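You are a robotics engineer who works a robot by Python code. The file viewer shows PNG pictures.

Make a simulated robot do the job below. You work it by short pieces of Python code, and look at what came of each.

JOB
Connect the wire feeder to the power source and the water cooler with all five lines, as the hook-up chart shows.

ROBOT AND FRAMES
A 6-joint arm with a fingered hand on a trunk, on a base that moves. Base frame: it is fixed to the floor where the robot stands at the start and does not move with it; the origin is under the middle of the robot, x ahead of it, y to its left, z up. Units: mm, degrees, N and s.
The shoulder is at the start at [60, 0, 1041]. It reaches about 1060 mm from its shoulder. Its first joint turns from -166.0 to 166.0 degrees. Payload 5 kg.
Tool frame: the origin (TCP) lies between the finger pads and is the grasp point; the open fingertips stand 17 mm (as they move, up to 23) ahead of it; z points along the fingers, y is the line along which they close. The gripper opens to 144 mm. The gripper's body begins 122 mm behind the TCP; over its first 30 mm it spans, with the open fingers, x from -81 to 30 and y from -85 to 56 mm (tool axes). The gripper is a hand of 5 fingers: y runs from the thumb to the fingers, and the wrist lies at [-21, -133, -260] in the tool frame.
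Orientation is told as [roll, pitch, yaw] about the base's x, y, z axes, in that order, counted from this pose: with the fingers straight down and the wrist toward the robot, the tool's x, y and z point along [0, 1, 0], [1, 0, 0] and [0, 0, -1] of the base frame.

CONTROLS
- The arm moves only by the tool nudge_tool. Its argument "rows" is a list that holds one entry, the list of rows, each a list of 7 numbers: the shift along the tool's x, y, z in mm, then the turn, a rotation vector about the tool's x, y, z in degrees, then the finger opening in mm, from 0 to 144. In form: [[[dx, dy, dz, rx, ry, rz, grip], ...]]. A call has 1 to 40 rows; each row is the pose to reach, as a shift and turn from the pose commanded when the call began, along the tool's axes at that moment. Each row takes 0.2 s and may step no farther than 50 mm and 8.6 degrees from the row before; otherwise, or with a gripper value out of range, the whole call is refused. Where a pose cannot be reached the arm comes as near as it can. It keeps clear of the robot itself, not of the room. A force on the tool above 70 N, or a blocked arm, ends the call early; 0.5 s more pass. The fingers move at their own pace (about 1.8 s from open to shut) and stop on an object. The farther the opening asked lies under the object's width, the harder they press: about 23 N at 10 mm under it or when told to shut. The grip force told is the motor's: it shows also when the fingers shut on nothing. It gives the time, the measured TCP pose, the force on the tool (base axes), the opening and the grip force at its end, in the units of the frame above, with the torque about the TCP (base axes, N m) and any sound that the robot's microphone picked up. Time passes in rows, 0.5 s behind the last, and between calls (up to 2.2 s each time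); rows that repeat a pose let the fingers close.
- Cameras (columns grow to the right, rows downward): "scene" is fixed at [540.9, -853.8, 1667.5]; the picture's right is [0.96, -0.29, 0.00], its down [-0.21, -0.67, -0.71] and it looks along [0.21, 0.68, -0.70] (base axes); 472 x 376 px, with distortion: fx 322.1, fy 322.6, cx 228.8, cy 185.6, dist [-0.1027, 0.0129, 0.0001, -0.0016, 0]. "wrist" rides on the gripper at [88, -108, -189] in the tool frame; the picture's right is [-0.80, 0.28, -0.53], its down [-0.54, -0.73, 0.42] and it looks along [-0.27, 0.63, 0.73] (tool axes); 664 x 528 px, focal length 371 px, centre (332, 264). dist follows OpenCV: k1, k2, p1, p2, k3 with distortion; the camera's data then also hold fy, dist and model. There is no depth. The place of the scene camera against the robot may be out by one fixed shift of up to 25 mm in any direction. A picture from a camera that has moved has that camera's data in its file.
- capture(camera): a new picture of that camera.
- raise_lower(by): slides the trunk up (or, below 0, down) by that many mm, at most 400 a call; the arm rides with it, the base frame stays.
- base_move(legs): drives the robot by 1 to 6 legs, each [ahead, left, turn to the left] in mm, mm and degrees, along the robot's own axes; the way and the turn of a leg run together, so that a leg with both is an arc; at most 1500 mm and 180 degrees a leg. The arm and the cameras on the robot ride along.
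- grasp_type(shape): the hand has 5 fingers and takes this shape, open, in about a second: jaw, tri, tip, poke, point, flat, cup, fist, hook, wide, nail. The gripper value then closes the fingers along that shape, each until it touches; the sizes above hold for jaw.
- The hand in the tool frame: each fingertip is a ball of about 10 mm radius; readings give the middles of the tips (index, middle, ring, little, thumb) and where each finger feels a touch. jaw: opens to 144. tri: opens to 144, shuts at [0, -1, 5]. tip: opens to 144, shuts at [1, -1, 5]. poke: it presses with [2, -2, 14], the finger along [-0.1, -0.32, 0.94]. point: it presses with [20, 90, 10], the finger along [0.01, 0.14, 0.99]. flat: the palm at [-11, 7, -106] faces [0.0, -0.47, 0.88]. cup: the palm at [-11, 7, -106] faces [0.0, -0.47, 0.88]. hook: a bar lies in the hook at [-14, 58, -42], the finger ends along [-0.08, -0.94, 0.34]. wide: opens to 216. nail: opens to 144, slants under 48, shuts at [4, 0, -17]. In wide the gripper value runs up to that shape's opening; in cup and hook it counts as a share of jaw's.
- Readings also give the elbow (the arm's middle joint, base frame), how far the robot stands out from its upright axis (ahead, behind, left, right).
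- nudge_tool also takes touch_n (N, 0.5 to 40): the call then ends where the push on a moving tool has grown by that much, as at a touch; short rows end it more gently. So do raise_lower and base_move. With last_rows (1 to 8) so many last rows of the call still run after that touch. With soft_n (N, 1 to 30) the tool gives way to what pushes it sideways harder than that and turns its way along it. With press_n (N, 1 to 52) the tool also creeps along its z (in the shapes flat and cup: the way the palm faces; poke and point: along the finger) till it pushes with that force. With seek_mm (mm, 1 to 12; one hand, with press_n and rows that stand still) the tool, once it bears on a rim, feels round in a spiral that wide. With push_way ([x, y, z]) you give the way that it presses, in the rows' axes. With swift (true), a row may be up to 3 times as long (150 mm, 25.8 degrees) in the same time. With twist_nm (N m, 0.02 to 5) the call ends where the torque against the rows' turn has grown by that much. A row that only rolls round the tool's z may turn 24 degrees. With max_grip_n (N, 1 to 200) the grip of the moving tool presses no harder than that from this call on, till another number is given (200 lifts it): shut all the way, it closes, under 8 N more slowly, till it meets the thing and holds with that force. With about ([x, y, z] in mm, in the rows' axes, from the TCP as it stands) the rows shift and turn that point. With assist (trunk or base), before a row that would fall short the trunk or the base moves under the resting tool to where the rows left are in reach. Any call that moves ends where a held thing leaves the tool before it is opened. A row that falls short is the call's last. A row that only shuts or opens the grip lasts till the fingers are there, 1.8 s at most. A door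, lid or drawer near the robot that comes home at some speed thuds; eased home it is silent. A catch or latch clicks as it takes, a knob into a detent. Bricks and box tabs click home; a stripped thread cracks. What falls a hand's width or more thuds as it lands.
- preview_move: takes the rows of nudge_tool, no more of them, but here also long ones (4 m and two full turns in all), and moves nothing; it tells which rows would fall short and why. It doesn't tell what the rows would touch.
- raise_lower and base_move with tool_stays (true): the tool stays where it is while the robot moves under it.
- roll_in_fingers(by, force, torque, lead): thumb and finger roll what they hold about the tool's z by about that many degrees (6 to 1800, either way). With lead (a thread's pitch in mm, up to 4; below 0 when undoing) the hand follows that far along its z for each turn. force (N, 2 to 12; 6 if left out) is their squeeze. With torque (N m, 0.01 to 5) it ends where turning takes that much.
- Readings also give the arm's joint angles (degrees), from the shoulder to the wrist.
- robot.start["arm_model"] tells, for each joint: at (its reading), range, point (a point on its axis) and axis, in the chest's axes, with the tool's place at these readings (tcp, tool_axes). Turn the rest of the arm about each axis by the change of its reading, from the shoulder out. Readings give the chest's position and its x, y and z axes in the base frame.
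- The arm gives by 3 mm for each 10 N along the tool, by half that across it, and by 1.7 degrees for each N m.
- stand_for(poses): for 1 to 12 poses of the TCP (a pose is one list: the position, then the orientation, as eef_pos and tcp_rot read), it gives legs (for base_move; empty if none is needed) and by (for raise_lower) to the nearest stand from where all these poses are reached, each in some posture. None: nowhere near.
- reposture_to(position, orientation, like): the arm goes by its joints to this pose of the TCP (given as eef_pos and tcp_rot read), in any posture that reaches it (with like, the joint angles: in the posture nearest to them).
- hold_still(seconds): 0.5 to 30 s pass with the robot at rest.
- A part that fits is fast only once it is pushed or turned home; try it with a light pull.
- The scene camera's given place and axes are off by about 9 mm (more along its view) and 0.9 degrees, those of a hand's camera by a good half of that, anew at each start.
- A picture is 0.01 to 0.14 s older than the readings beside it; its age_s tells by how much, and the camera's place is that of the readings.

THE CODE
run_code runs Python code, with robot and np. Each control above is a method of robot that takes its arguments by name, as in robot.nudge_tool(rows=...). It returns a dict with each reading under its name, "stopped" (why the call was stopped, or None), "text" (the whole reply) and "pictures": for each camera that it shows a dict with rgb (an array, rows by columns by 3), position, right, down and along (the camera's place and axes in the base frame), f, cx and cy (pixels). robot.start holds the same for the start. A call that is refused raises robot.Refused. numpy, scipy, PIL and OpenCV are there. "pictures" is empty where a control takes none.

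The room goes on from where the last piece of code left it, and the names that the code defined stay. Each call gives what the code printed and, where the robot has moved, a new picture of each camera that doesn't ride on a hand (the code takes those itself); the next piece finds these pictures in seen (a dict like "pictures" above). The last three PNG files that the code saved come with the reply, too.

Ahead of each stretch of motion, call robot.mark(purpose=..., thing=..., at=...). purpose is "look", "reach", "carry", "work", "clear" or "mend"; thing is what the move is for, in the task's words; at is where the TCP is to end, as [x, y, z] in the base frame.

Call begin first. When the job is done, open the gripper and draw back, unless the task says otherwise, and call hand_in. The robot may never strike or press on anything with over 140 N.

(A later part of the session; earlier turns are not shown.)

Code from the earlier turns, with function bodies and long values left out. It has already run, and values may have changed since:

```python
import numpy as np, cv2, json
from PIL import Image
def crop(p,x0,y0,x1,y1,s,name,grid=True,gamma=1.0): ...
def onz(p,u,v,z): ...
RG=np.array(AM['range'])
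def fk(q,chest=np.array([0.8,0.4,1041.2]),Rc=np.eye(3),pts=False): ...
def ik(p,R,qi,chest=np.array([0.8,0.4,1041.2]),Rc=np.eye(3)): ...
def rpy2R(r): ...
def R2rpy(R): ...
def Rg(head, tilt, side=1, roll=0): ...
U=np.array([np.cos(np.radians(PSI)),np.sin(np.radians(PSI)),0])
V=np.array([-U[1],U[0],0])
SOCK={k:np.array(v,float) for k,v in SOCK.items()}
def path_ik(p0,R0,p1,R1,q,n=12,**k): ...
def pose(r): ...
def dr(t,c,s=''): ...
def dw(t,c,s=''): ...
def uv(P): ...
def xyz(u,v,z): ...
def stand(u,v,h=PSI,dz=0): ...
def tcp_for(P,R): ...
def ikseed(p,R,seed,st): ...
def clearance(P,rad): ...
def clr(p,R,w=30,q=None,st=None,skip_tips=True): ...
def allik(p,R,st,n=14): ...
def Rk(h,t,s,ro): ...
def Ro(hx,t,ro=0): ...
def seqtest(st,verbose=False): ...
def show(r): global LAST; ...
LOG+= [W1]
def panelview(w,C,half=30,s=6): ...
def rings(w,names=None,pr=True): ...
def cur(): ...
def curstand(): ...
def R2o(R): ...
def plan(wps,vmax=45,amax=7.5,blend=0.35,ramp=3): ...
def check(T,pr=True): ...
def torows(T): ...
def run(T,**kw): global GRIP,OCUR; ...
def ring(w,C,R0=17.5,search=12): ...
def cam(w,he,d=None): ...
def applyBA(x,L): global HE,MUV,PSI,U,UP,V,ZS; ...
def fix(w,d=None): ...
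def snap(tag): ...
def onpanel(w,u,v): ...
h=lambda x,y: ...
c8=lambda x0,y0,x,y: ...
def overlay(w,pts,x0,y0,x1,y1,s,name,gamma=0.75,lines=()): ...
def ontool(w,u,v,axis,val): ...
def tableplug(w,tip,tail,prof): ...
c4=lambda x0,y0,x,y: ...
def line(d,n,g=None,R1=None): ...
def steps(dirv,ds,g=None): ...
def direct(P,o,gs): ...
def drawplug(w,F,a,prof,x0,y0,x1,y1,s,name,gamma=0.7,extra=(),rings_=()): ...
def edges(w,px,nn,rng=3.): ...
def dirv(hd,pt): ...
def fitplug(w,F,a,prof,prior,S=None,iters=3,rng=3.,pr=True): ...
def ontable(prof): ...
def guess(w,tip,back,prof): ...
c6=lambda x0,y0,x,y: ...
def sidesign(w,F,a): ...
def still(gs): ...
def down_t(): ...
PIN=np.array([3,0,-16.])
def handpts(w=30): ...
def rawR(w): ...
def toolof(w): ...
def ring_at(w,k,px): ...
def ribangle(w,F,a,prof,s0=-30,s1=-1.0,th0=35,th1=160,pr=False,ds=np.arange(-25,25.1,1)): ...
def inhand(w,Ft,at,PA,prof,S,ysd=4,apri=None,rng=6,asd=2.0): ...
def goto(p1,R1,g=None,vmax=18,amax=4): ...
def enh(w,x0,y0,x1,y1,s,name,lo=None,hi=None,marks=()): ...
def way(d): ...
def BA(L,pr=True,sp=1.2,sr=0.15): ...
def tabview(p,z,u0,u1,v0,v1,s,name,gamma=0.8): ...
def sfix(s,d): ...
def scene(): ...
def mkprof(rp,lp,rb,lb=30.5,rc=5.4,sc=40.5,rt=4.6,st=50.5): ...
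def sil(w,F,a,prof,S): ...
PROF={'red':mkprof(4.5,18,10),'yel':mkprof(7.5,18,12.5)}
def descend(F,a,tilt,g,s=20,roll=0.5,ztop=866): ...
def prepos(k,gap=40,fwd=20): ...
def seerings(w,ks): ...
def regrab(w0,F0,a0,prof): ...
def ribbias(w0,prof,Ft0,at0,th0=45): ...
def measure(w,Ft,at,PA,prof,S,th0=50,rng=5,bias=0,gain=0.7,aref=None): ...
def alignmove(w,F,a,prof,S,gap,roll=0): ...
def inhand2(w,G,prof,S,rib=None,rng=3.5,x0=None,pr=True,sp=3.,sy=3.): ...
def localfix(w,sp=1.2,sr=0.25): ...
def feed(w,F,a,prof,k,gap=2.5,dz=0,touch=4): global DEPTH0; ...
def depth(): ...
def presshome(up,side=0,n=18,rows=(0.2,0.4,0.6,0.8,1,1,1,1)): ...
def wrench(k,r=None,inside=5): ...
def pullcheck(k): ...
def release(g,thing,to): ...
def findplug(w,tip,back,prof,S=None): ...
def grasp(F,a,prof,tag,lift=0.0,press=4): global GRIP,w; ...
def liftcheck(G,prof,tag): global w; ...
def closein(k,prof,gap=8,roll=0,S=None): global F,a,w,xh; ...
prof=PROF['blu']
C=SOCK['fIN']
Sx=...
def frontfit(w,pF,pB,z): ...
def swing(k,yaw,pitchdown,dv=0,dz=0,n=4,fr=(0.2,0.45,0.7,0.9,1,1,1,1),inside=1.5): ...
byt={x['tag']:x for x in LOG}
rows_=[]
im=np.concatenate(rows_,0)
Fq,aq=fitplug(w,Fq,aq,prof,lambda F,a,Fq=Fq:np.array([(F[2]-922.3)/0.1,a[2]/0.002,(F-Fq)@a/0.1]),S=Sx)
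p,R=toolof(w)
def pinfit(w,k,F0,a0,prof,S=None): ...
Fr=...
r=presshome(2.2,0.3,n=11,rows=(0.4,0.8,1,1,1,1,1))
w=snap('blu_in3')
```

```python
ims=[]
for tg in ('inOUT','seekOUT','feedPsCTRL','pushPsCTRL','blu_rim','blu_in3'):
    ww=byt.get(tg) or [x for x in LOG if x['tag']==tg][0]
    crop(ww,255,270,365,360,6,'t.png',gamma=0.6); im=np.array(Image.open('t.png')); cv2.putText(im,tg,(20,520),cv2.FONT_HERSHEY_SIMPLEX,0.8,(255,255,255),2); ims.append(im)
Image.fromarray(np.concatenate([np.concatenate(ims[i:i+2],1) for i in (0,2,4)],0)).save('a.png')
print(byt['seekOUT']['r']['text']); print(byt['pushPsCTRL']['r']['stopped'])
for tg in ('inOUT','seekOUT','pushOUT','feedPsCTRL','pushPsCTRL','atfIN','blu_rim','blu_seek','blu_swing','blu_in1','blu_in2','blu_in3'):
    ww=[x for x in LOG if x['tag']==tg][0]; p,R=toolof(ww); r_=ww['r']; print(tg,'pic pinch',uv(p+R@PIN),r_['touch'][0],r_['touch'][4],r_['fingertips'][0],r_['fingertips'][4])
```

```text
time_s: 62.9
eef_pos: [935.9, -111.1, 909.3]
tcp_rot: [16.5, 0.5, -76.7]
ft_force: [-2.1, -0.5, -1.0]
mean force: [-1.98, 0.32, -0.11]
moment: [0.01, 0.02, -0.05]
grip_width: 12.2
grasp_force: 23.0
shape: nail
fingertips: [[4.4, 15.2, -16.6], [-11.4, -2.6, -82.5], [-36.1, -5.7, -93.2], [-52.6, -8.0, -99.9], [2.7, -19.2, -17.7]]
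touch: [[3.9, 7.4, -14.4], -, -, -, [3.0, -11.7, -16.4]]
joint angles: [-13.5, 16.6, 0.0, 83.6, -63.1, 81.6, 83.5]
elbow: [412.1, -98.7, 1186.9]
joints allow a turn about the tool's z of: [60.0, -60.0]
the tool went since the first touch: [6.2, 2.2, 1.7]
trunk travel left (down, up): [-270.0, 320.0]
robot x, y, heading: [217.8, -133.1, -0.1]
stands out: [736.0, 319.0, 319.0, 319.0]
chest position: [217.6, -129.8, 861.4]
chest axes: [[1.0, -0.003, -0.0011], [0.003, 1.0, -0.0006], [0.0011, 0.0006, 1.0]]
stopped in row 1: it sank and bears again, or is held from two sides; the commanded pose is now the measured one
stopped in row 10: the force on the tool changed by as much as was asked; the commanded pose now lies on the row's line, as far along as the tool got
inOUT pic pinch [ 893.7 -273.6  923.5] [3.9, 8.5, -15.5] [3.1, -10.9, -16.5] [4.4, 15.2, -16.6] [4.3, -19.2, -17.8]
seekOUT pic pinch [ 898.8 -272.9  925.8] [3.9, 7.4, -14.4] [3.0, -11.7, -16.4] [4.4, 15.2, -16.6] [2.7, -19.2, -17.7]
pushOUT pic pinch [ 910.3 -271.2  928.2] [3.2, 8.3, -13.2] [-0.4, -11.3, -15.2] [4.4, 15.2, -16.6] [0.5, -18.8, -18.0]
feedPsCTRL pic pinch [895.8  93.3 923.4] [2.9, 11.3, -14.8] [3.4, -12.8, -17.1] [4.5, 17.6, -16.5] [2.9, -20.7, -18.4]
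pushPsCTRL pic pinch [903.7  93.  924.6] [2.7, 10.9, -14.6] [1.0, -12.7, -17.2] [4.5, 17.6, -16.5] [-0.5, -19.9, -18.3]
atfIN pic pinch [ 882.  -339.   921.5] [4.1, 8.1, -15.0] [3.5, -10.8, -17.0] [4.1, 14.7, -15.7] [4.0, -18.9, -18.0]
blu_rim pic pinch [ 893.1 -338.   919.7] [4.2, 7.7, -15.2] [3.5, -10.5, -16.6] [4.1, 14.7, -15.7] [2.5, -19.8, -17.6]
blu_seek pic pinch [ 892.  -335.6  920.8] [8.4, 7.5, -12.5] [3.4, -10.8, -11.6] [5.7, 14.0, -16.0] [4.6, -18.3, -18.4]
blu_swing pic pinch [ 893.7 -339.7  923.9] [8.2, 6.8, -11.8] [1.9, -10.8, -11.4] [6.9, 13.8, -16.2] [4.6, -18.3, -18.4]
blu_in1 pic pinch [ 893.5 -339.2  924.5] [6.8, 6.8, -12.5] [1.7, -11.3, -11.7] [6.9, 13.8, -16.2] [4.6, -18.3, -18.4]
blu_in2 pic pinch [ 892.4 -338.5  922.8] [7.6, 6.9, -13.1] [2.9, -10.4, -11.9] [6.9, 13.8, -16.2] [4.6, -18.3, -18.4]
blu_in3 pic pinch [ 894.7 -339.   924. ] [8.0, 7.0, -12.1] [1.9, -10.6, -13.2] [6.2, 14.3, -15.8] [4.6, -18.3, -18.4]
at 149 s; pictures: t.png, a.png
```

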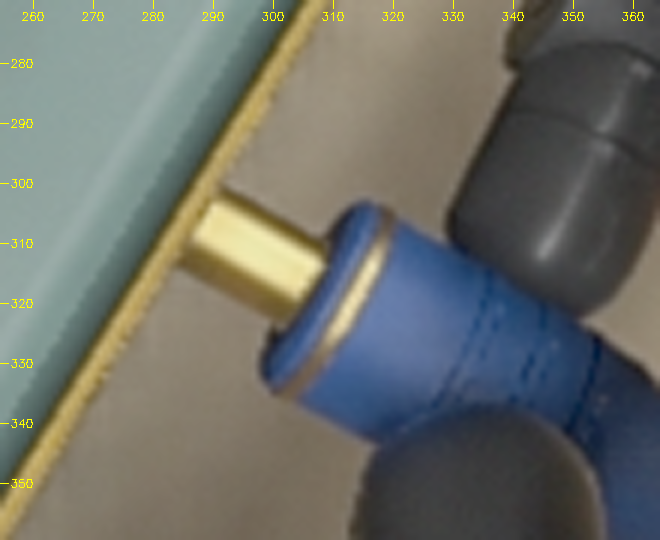

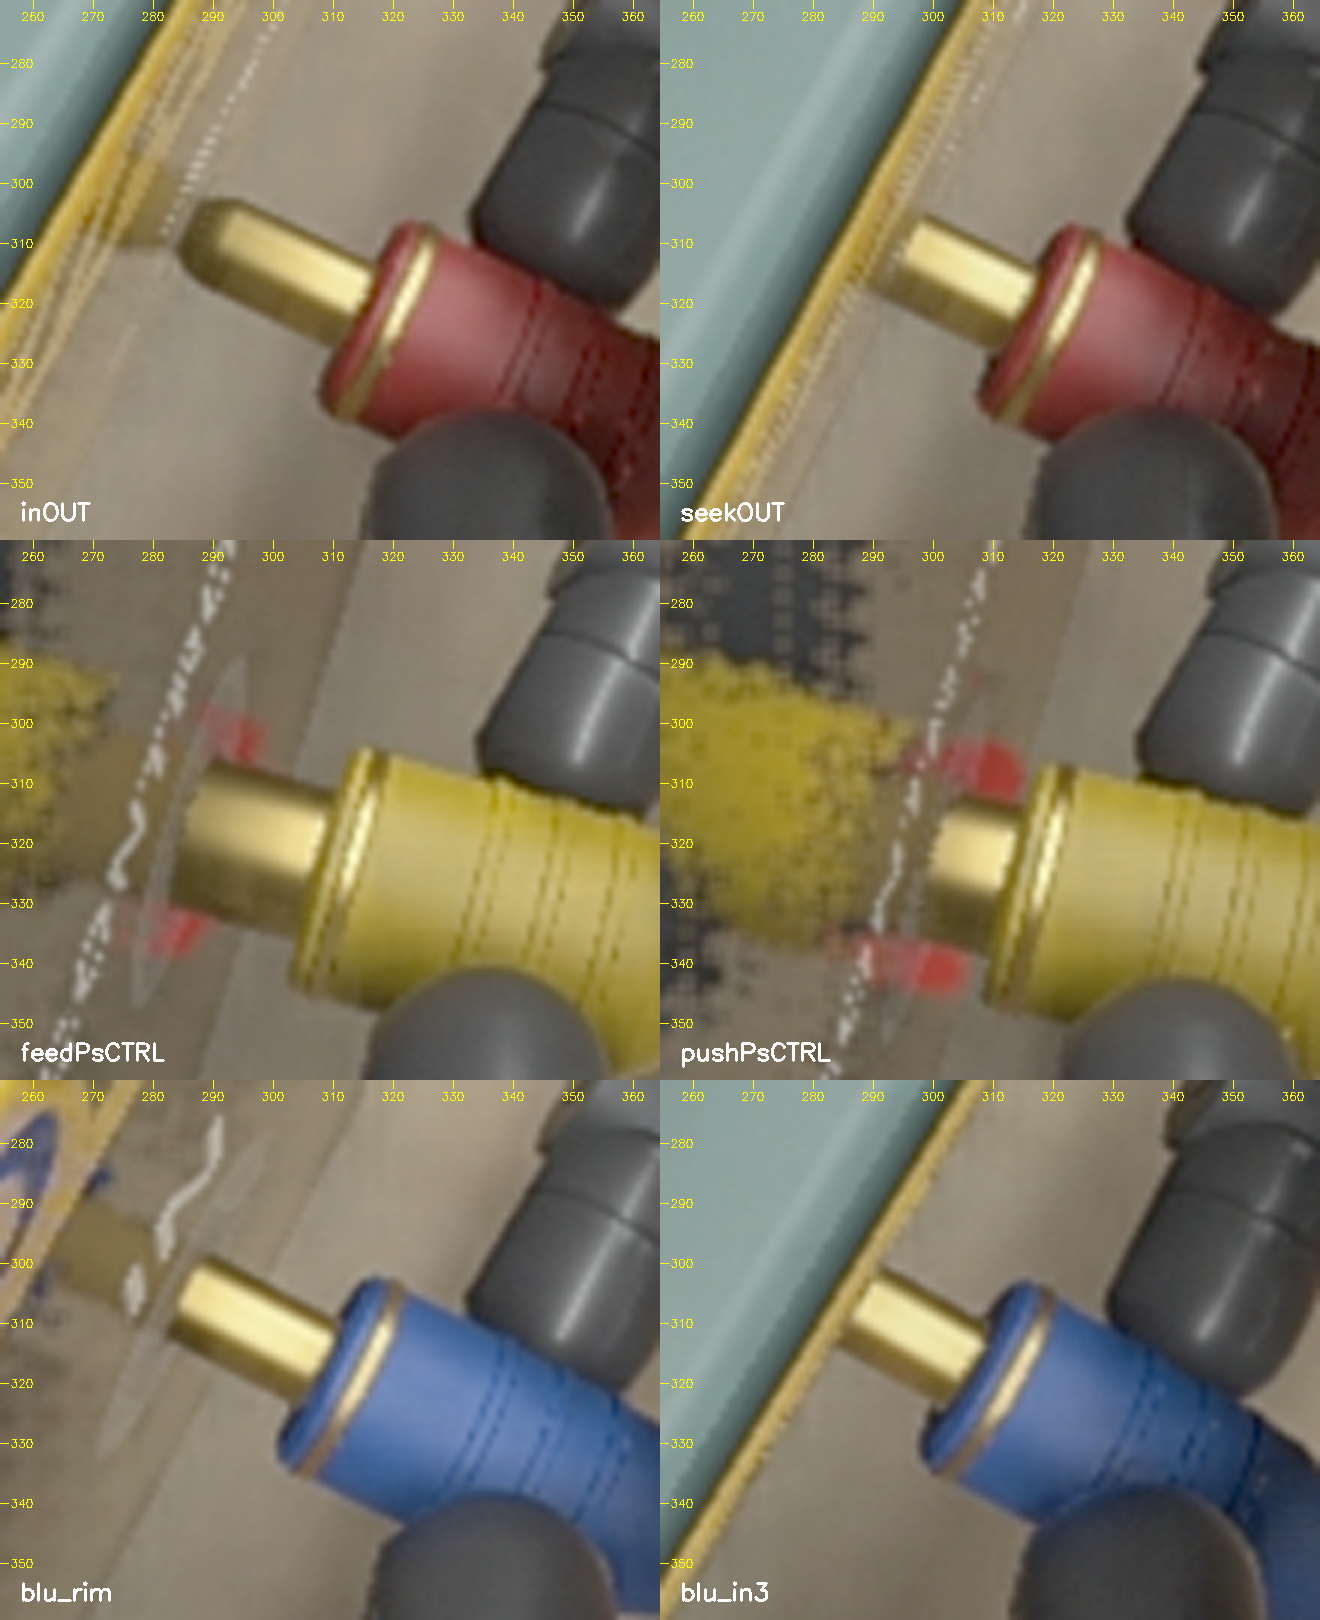

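```python
r=presshome(1.5,0.8,n=15,rows=(0.2,0.4,0.6,0.8,1,1,1,1)); print(r['fingertips'][0],r['fingertips'][4],uv(np.array(r.get('mean force')))); wrench('fIN')
w=snap('blu_in4'); crop(w,230,260,400,380,8,'a.png',gamma=0.6)
```

```text
{'stopped': None, 'eef_pos': [944.0, -170.6, 910.6], 'tcp_rot': [15.0, 21.2, -73.3], 'ft_force': [-12.5, -2.2, -0.5], 'moment': [0.0, -0.09, -0.12], 'grip_width': 10.5, 'grasp_force': 22.5, 'joint angles': [2.8, 20.7, 0.0, 73.2, -35.7, 82.2, 56.6]}
   extra {'mean force': [-11.05, -2.11, -0.31], 'touch': [[7.4, 7.1, -10.4], None, None, None, [3.5, -11.2, -13.2]], "joints allow a turn about the tool's z of": [40.0, -170.0]}
moved [ 4.6 -0.3  0.5] force uvz [-12.7   0.   -0.5] depth 8.4 heard None
[6.2, 14.3, -15.8] [6.4, -18.9, -18.0] [-11.2  -0.1  -0.3]
F uvz [-12.7   0.   -0.5] M about hole uvz (N mm) [-17.  43. -84.]
at 151 s; pictures: scene, a.png
```

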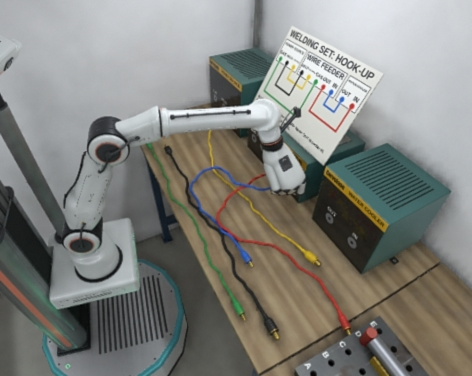

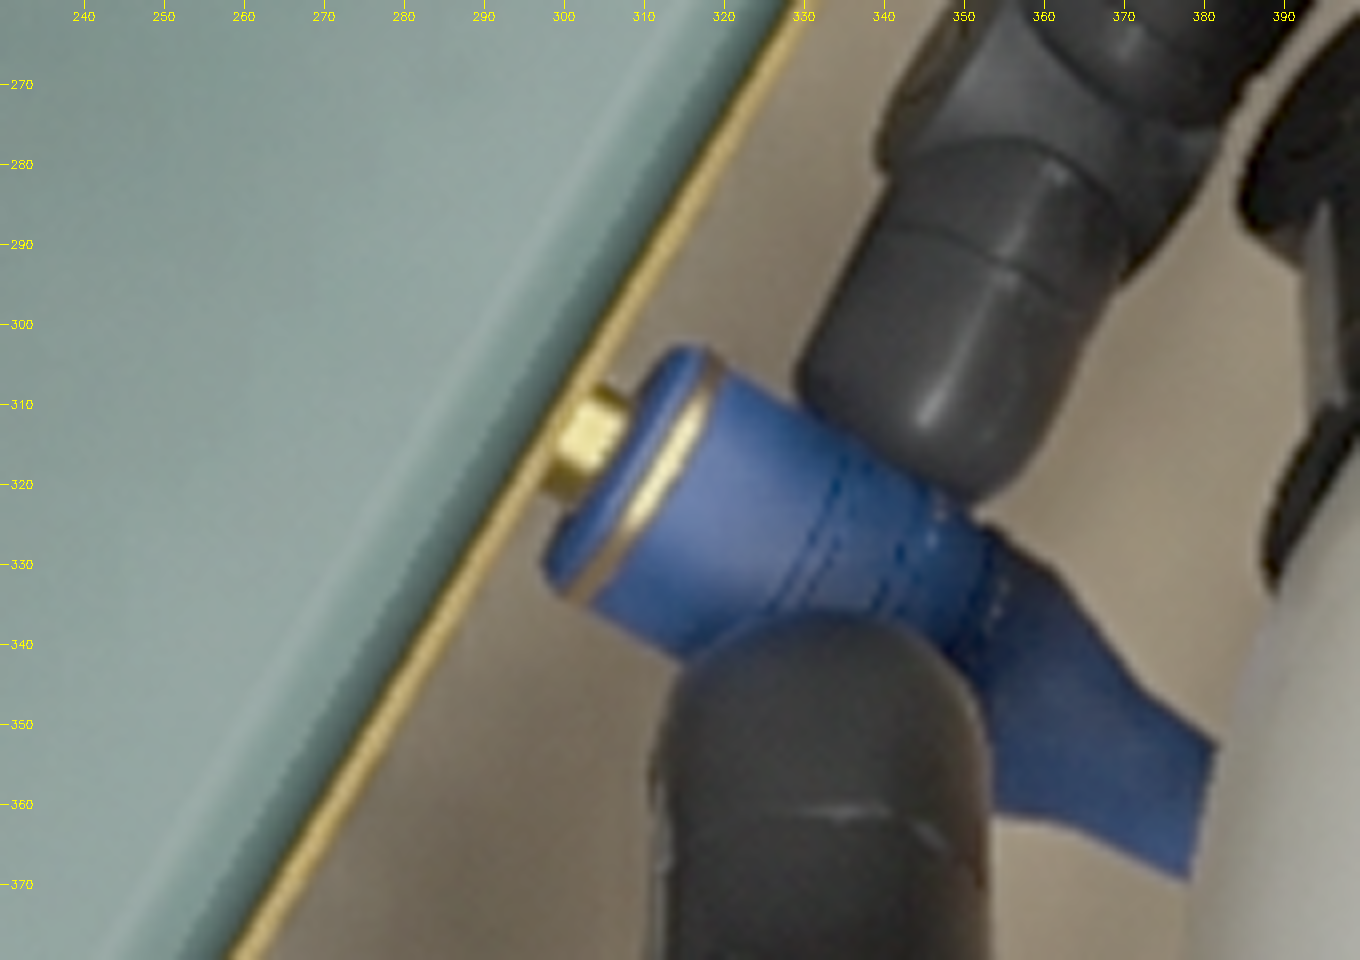

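```python
r=presshome(1.5,1.2,n=22,rows=(0.2,0.4,0.6,0.8,1,1,1,1)); print(r['fingertips'][0],r['fingertips'][4],uv(np.array(r.get('mean force')))); wrench('fIN')
w=snap('blu_in5'); crop(w,230,260,400,380,8,'a.png',gamma=0.6)
```

```text
{'stopped': None, 'eef_pos': [950.4, -168.2, 912.6], 'tcp_rot': [14.8, 21.0, -73.4], 'ft_force': [-13.4, -4.6, -1.0], 'moment': [0.04, -0.08, -0.15], 'grip_width': 10.5, 'grasp_force': 22.5, 'joint angles': [2.6, 21.9, 0.0, 71.3, -36.1, 83.1, 56.5]}
   extra {'mean force': [-12.03, -4.38, -1.15], 'touch': [[8.8, 7.6, -10.9], None, None, None, [3.8, -11.1, -12.1]], "joints allow a turn about the tool's z of": [40.0, -170.0], 'heard': 'snap'}
moved [6.7 1.2 2. ] force uvz [-14.   -2.2  -1. ] depth 15.2 heard snap
[6.2, 14.3, -15.8] [6.4, -18.9, -18.0] [-12.6  -2.2  -1.1]
F uvz [-14.   -2.2  -1. ] M about hole uvz (N mm) [ -0.  22. -29.]
at 153 s; pictures: scene, a.png
```

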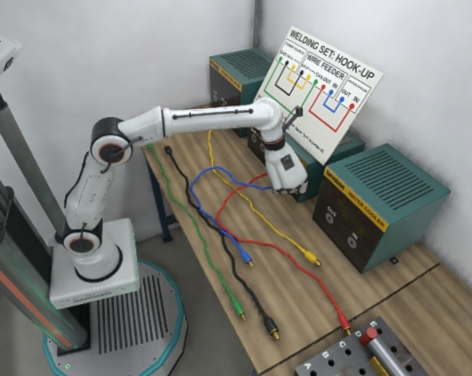

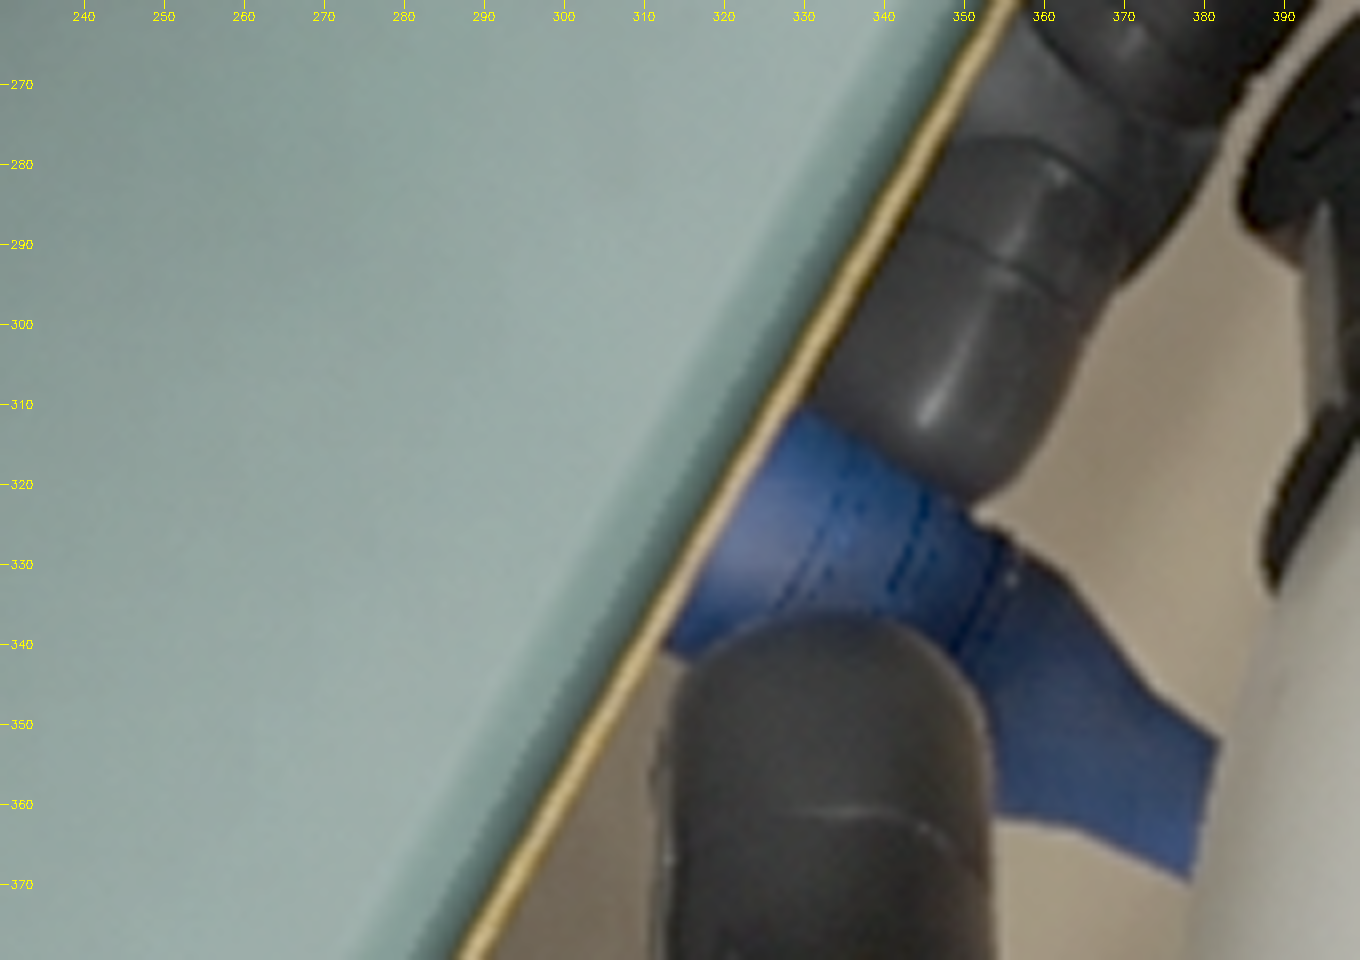

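```python
r=pullcheck('fIN'); print('depth',depth(),r.get('heard'))
w=snap('pullFIN'); crop(w,130,220,430,470,4,'a.png',gamma=0.6)
S=scene(); tabview(S,857,520,960,-850,400,1.2,'b.png')
```

```text
{'stopped': None, 'eef_pos': [948.8, -167.7, 914.3], 'tcp_rot': [14.9, 21.0, -72.7], 'ft_force': [10.0, 0.1, -1.2], 'moment': [-0.08, 0.14, 0.04], 'grip_width': 10.5, 'grasp_force': 22.8, 'joint angles': [2.7, 21.1, 0.0, 72.4, -35.8, 82.5, 56.2]}
   extra {'mean force': [9.05, 0.64, -0.46], 'touch': [[6.4, 7.6, -12.0], None, None, None, [4.6, -10.8, -11.8]], "joints allow a turn about the tool's z of": [40.0, -170.0]}
   pinch uv [ 904.5 -336.7  929.5] o [17.3 14.9 21. ] aim [ 896.5 -338.4  927.2] [16.6 14.8 21. ]
pull: moved [-1.5  0.8  1.7] mean force uvz [ 9.  -1.  -0.5]
depth 13.7 None
at 154 s; pictures: scene, a.png, b.png
```

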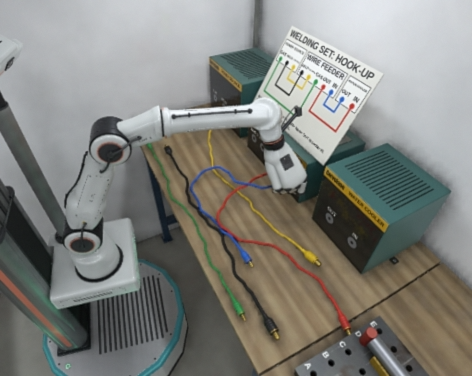

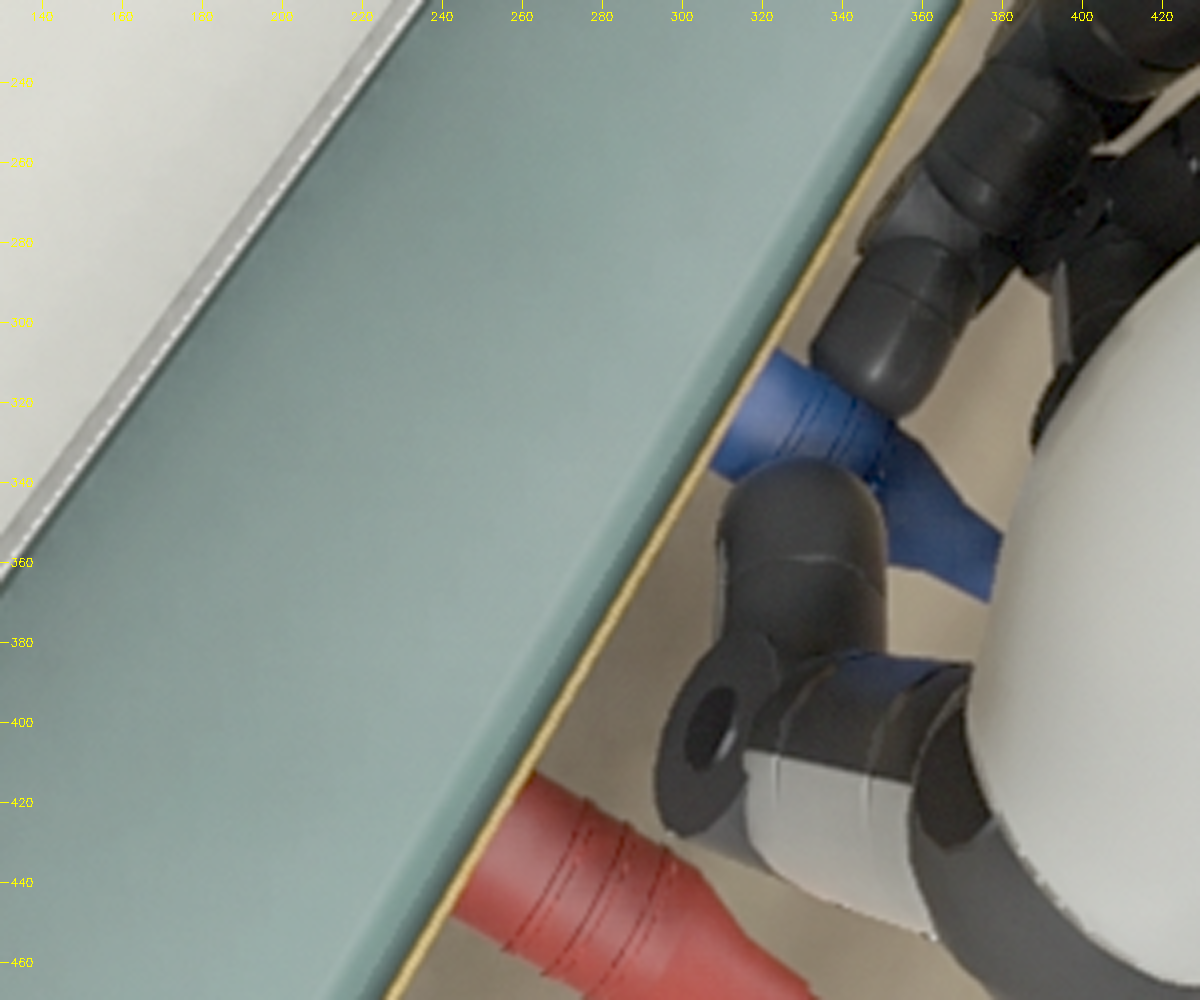

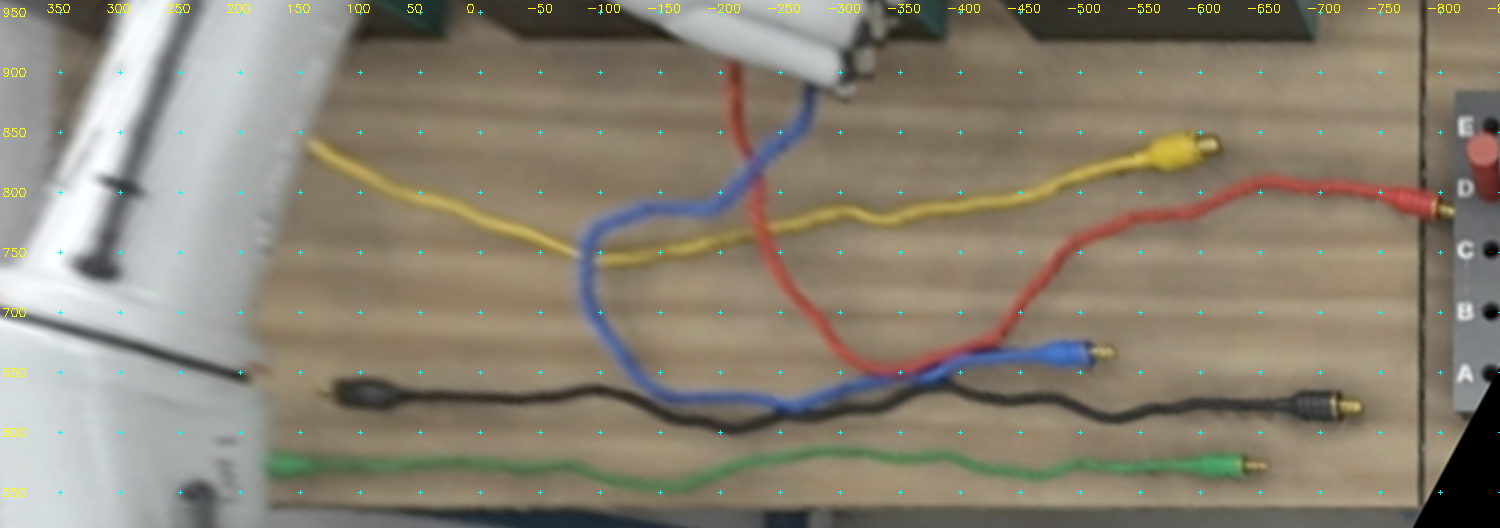

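```python
p,R=cur(); Pn=p+R@PIN
tgt=xyz(664,-488,905)
r=release(40,"blue line plug at feeder IN",Pn-R[:,2]*45)
p,R=cur(); Pn=p+R@PIN; o=R2o(R)
T=plan([(Pn-R[:,2]*55-U*10,(o[0],20,o[2]-3),40),(xyz(760,-430,985),(-35,22,5),34),(tgt,(-78,23,0.5),32)])
check(T)
robot.mark(purpose="reach",thing="blue line, second plug",at=T[-1][0].tolist())
```

```text
{'stopped': None, 'eef_pos': [948.7, -168.1, 914.3], 'tcp_rot': [14.9, 21.2, -73.0], 'ft_force': [-0.4, -0.3, -0.3], 'moment': [0.0, 0.04, 0.01], 'grip_width': 40.1, 'grasp_force': 0.0, 'joint angles': [2.7, 21.3, 0.0, 72.1, -35.8, 82.6, 56.2]}
   extra {'mean force': [0.55, -0.03, 0.28], "joints allow a turn about the tool's z of": [40.0, -170.0]}
   pinch uv [ 904.3 -337.2  929.4] o [17.  14.9 21.2] aim [ 904.5 -336.7  929.5] [17.3 14.9 21. ]
rows 16 maxstep 8 err 0.0 q5min 81 clear (17.0, 'feeder', 5) qend [  9.  21.  82. -81. 133. 117.]
at 157 s; pictures: scene
```

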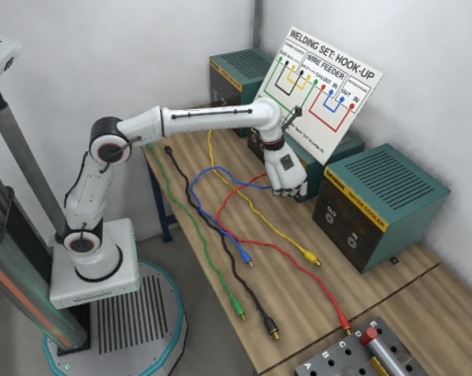

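```python
print(RG)
pv=robot.preview_move(rows=[torows(T)]); print(pv['text'][:400])
r=run(T); w=snap('aboveBluR'); crop(w,0,0,664,528,2,'a.png',gamma=0.7); crop(w,250,230,420,350,8,'b.png',gamma=0.7)
```

```text
[[-164.  164.]
 [ -84.  118.]
 [   0.    0.]
 [   2.  147.]
 [-164.  164.]
 [-164.  164.]
 [-172.  172.]]
every row is in reach
fingertips at the last pose, as now bent (base frame): [[706.0, -371.0, 904.0], [734.0, -330.0, 946.0], [733.0, -304.0, 947.0], [729.0, -285.0, 949.0], [765.0, -357.0, 906.0]]
{'stopped': None, 'eef_pos': [736.2, -369.5, 887.2], 'tcp_rot': [23.2, 0.2, -167.9], 'ft_force': [-0.6, -0.3, 0.6], 'moment': [0.02, -0.01, 0.04], 'grip_width': 31.6, 'grasp_force': 0.1, 'joint angles': [9.0, 20.8, 0.0, 82.9, -80.5, 132.5, 117.7]}
   extra {"joints allow a turn about the tool's z of": [70.0, -140.0]}
   pinch uv [ 660.2 -488.8  903.1] o [-77.9  23.2   0.2] aim [ 664. -488.  905.] [-78.   23.    0.5]
at 161 s; pictures: scene, a.png, b.png
```

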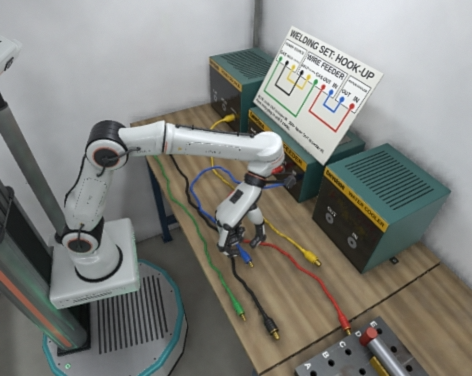

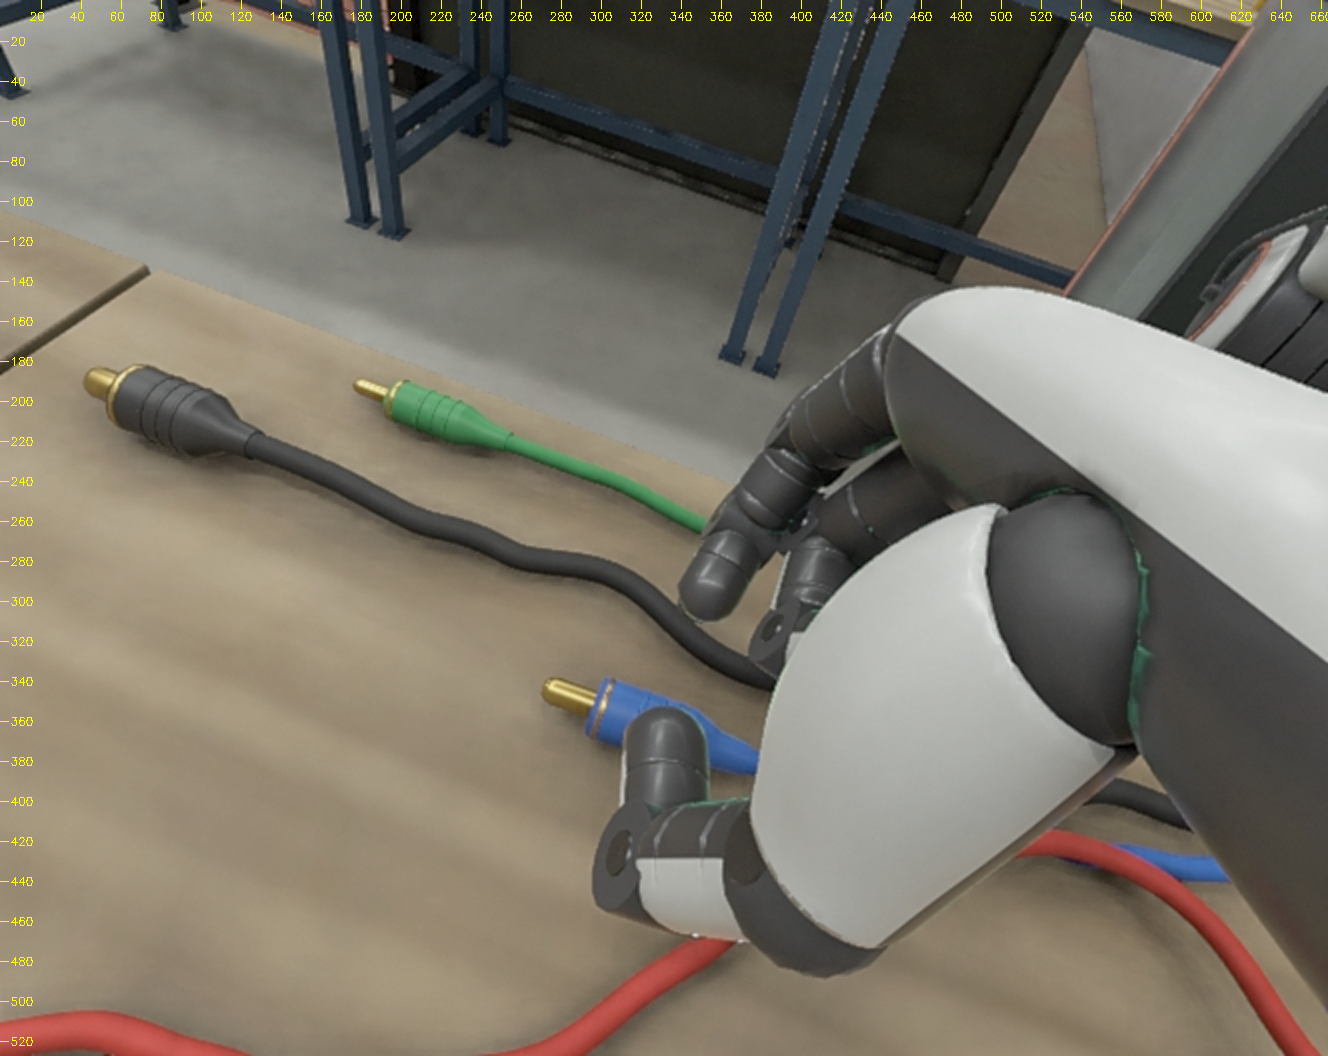

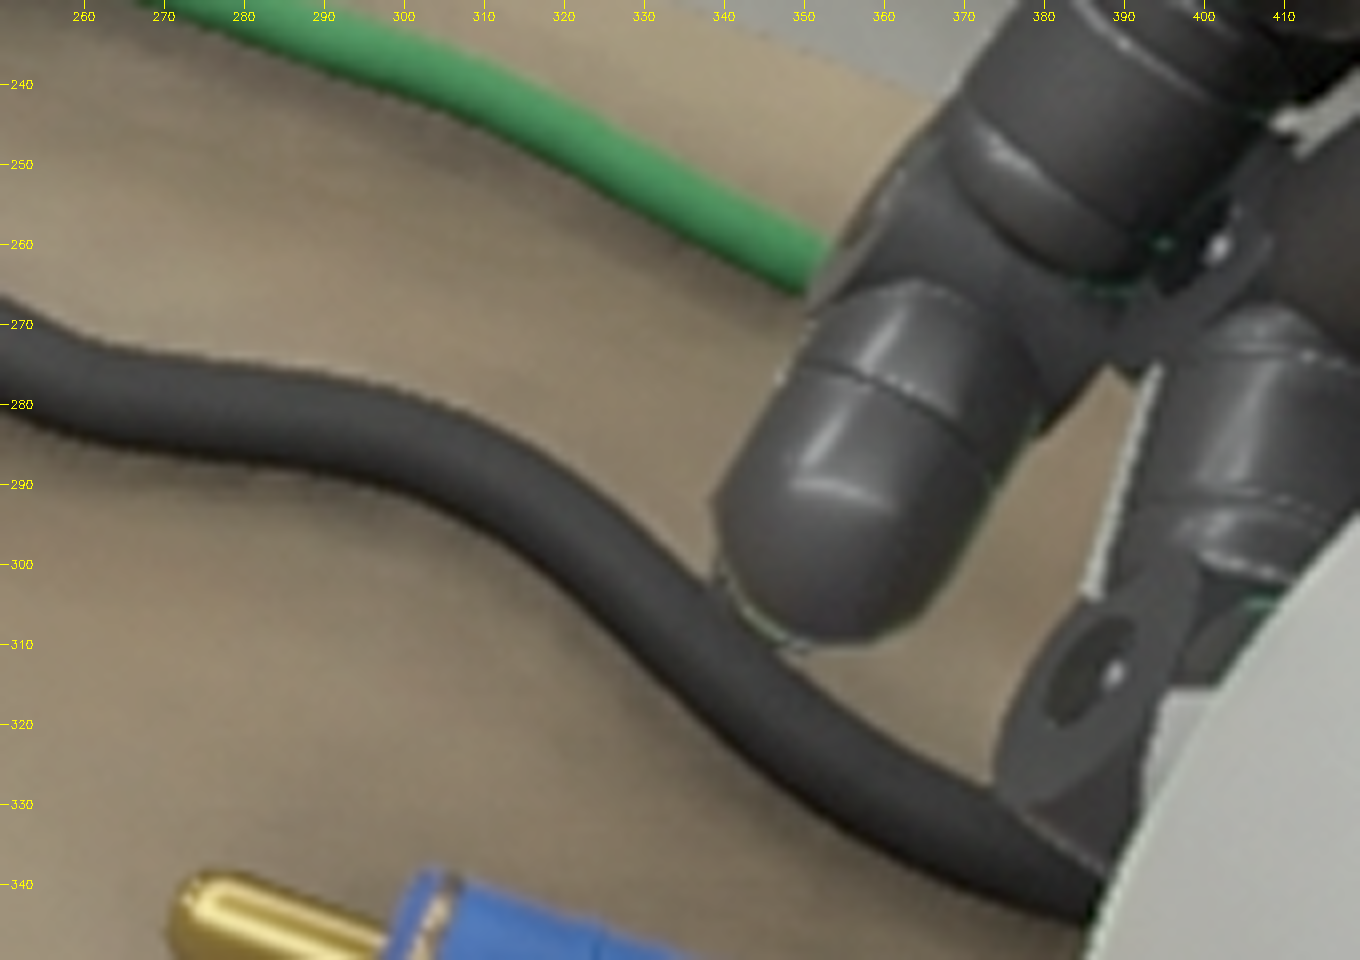

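```python
prof=PROF['blu']
F,a=findplug(w,(270.5,343.5),(378,380),prof)
drawplug(w,F,a,prof,255,310,395,400,8,'a.png')
S=scene()
def tri_curve(w,pts,S,zs=(857,865,875,885,895)):
    for px in pts: print(px,[ (z,tuple(np.round(uv(onz(w,*px,z))[:2]))) for z in zs])
tri_curve(w,[(510,422),(530,420),(560,430),(590,452),(360,472),(330,487)],S)
print('blue');tri_curve(w,[(560,427),(590,433),(612,434)],S,zs=(855,))
tabview(w,856,560,800,-560,-220,3,'t.png'); i1=np.array(Image.open('t.png'))
tabview(byt['blu_swing'] if 'blu_swing' in byt else LOG[-8],856,560,800,-560,-220,3,'t.png'); i2=np.array(Image.open('t.png'))
Image.fromarray(np.concatenate([i1,i2],0)).save('b.png')
```

```text
fit front [ 663.4 -510.1  859.9] head -77.3 pitch -0.0 n 25 med res px 0.14
(510, 422) [(857, (np.float64(652.0), np.float64(-367.0))), (865, (np.float64(656.0), np.float64(-372.0))), (875, (np.float64(661.0), np.float64(-377.0))), (885, (np.float64(666.0), np.float64(-383.0))), (895, (np.float64(671.0), np.float64(-389.0)))]
(530, 420) [(857, (np.float64(645.0), np.float64(-354.0))), (865, (np.float64(650.0), np.float64(-359.0))), (875, (np.float64(655.0), np.float64(-365.0))), (885, (np.float64(660.0), np.float64(-371.0))), (895, (np.float64(665.0), np.float64(-377.0)))]
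(560, 430) [(857, (np.float64(644.0), np.float64(-333.0))), (865, (np.float64(648.0), np.float64(-339.0))), (875, (np.float64(654.0), np.float64(-346.0))), (885, (np.float64(659.0), np.float64(-353.0))), (895, (np.float64(664.0), np.float64(-361.0)))]
(590, 452) [(857, (np.float64(651.0), np.float64(-314.0))), (865, (np.float64(655.0), np.float64(-321.0))), (875, (np.float64(660.0), np.float64(-329.0))), (885, (np.float64(665.0), np.float64(-337.0))), (895, (np.float64(670.0), np.float64(-345.0)))]
(360, 472) [(857, (np.float64(714.0), np.float64(-453.0))), (865, (np.float64(716.0), np.float64(-454.0))), (875, (np.float64(718.0), np.float64(-456.0))), (885, (np.float64(720.0), np.float64(-458.0))), (895, (np.float64(722.0), np.float64(-460.0)))]
(330, 487) [(857, (np.float64(727.0), np.float64(-466.0))), (865, (np.float64(728.0), np.float64(-467.0))), (875, (np.float64(730.0), np.float64(-469.0))), (885, (np.float64(731.0), np.float64(-470.0))), (895, (np.float64(733.0), np.float64(-471.0)))]
blue
(560, 427) [(855, (np.float64(641.0), np.float64(-332.0)))]
(590, 433) [(855, (np.float64(637.0), np.float64(-311.0)))]
(612, 434) [(855, (np.float64(632.0), np.float64(-295.0)))]
at 161 s; pictures: a.png, t.png, b.png
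```

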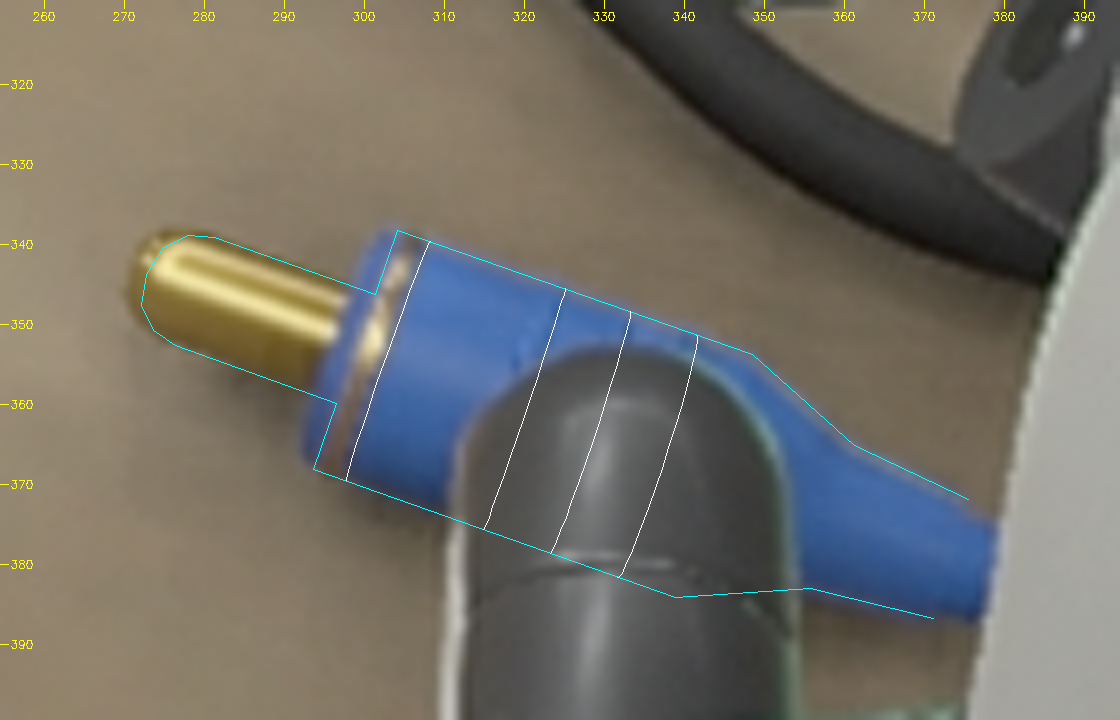

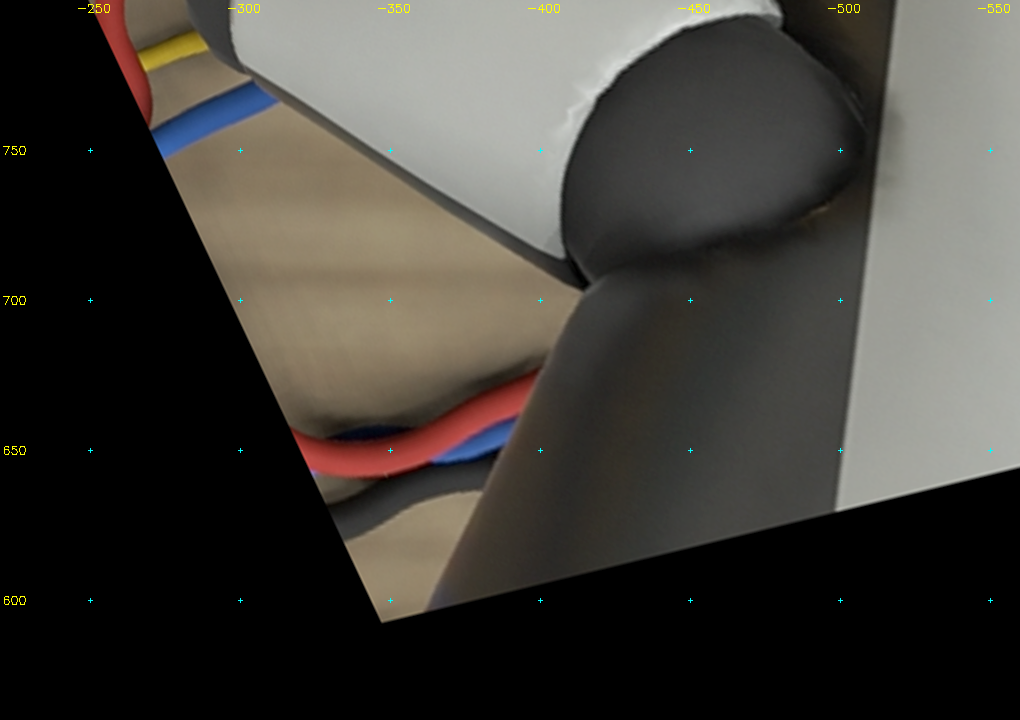

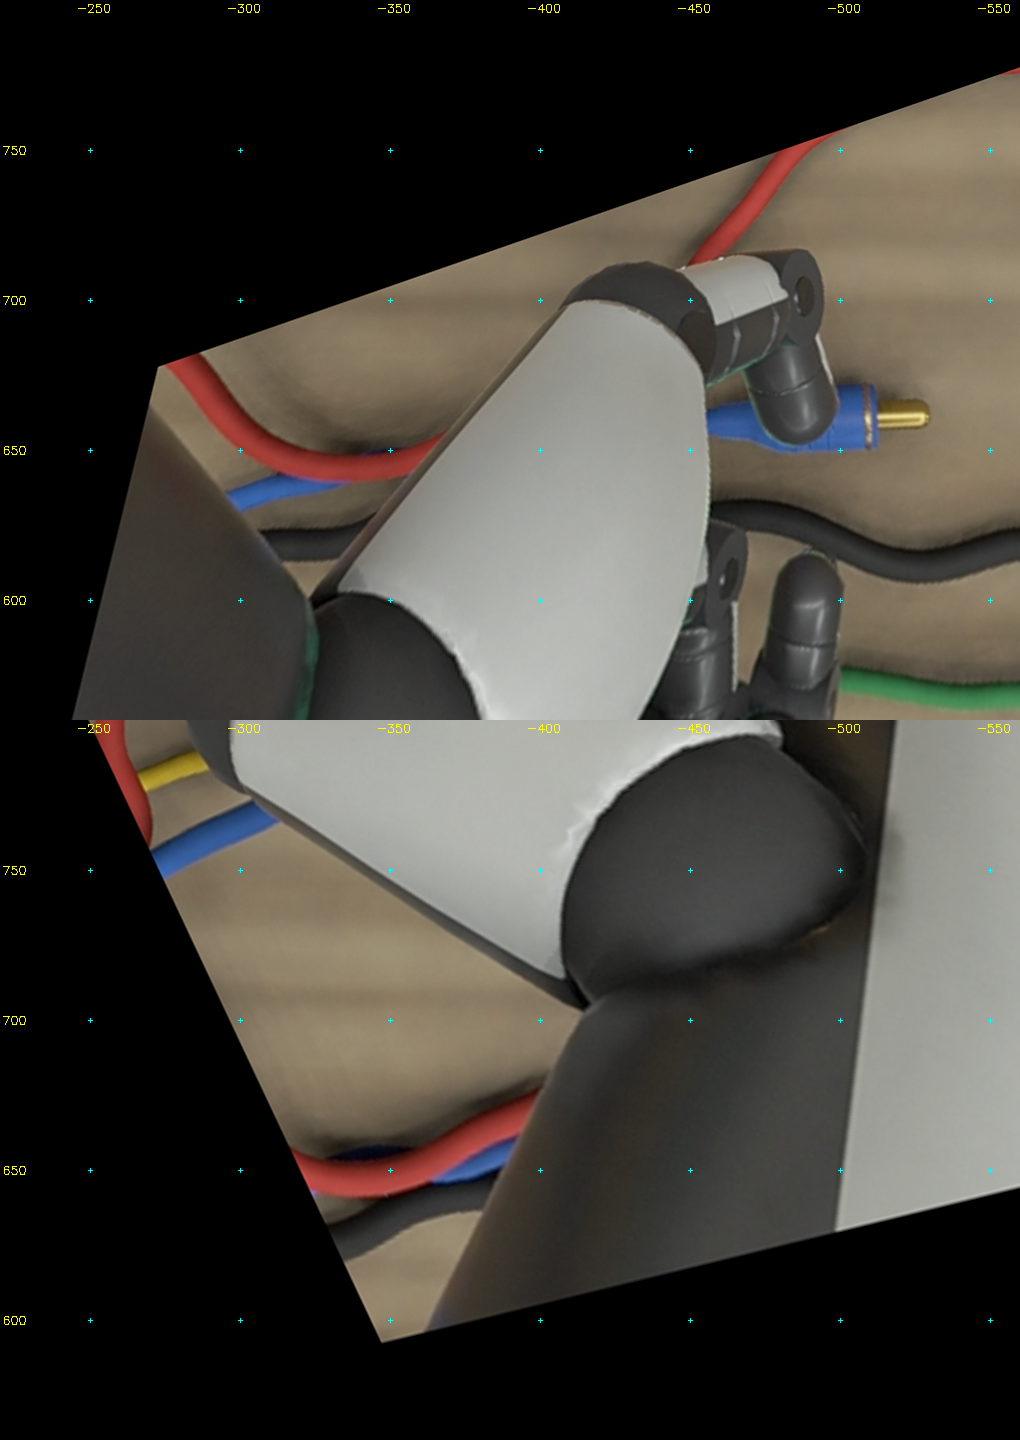

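```python
F=F+a*1.0
robot.mark(purpose="reach",thing="blue line, second plug",at=(F-20*a-Ro(-77.3,24,0.5)@PIN).tolist())
r=descend(F,a,24,32)
G=grasp(F,a,prof,'BluR'); WG=w
```

```text
rows 5 maxstep 2 err 0.0 q5min 125 clear (13.0, 'table', 9) qend [  9.  22.  87. -76. 125. 126.]
{'stopped': None, 'eef_pos': [739.9, -369.0, 850.8], 'tcp_rot': [23.8, 0.6, -167.7], 'ft_force': [-0.1, -0.4, 1.3], 'moment': [0.01, 0.02, 0.03], 'grip_width': 31.5, 'grasp_force': 0.0, 'joint angles': [8.7, 21.9, 0.0, 86.5, -75.6, 125.0, 125.3]}
   extra {"joints allow a turn about the tool's z of": [60.0, -140.0]}
   pinch uv [ 663.8 -488.8  866.6] o [-77.7  23.8   0.6] aim [ 663.7 -490.8  866. ] [-77.3  24.    0.5]
{'stopped': "stopped in row 3: the force on the tool changed by as much as was asked; the commanded pose now lies on the row's line, as far along as the tool got", 'eef_pos': [740.3, -369.1, 850.5], 'tcp_rot': [23.8, 0.3, -167.2], 'ft_force': [1.2, -1.6, 1.9], 'moment': [0.0, 0.08, 0.04], 'grip_width': 32.4, 'grasp_force': 0.1, 'joint angles': [8.7, 22.0, 0.0, 86.6, -75.8, 125.1, 125.0]}
   extra {"joints allow a turn about the tool's z of": [60.0, -140.0], 'stopped in row 3': "the force on the tool changed by as much as was asked; the commanded pose now lies on the row's line, as far along as the tool got"}
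   pinch uv [ 664.2 -489.   866.3] o [-77.2  23.8   0.3] aim [ 663.8 -488.8  854. ] [-77.7  23.8   0.6]
{'stopped': None, 'eef_pos': [739.9, -368.7, 850.5], 'tcp_rot': [23.8, 0.3, -167.3], 'ft_force': [-2.3, -0.6, 2.7], 'moment': [0.0, 0.09, 0.05], 'grip_width': 14.5, 'grasp_force': 9.8, 'joint angles': [8.7, 21.9, 0.0, 86.6, -75.7, 125.2, 125.1]}
   extra {'mean force': [-1.53, -0.85, 2.63], 'touch': [[0.3, 9.1, -11.8], None, None, None, [0.6, -9.4, -10.6]], "joints allow a turn about the tool's z of": [60.0, -140.0]}
[[4.0, 16.9, -16.0], [-11.8, -6.2, -76.0], [-34.3, -9.9, -85.2], [-51.1, -9.3, -93.9], [3.0, -17.8, -19.6]]
fit front [ 664.  -510.6  859.9] head -77.9 pitch 0.0 n 27 med res px 0.27
tool F [20.3 -0.6 -1.8] PA [  0.6  -0.8 -10.5] [0.915, 0.009, 0.403] pinch at s -21.5
at 165 s; pictures: scene, a.png
```

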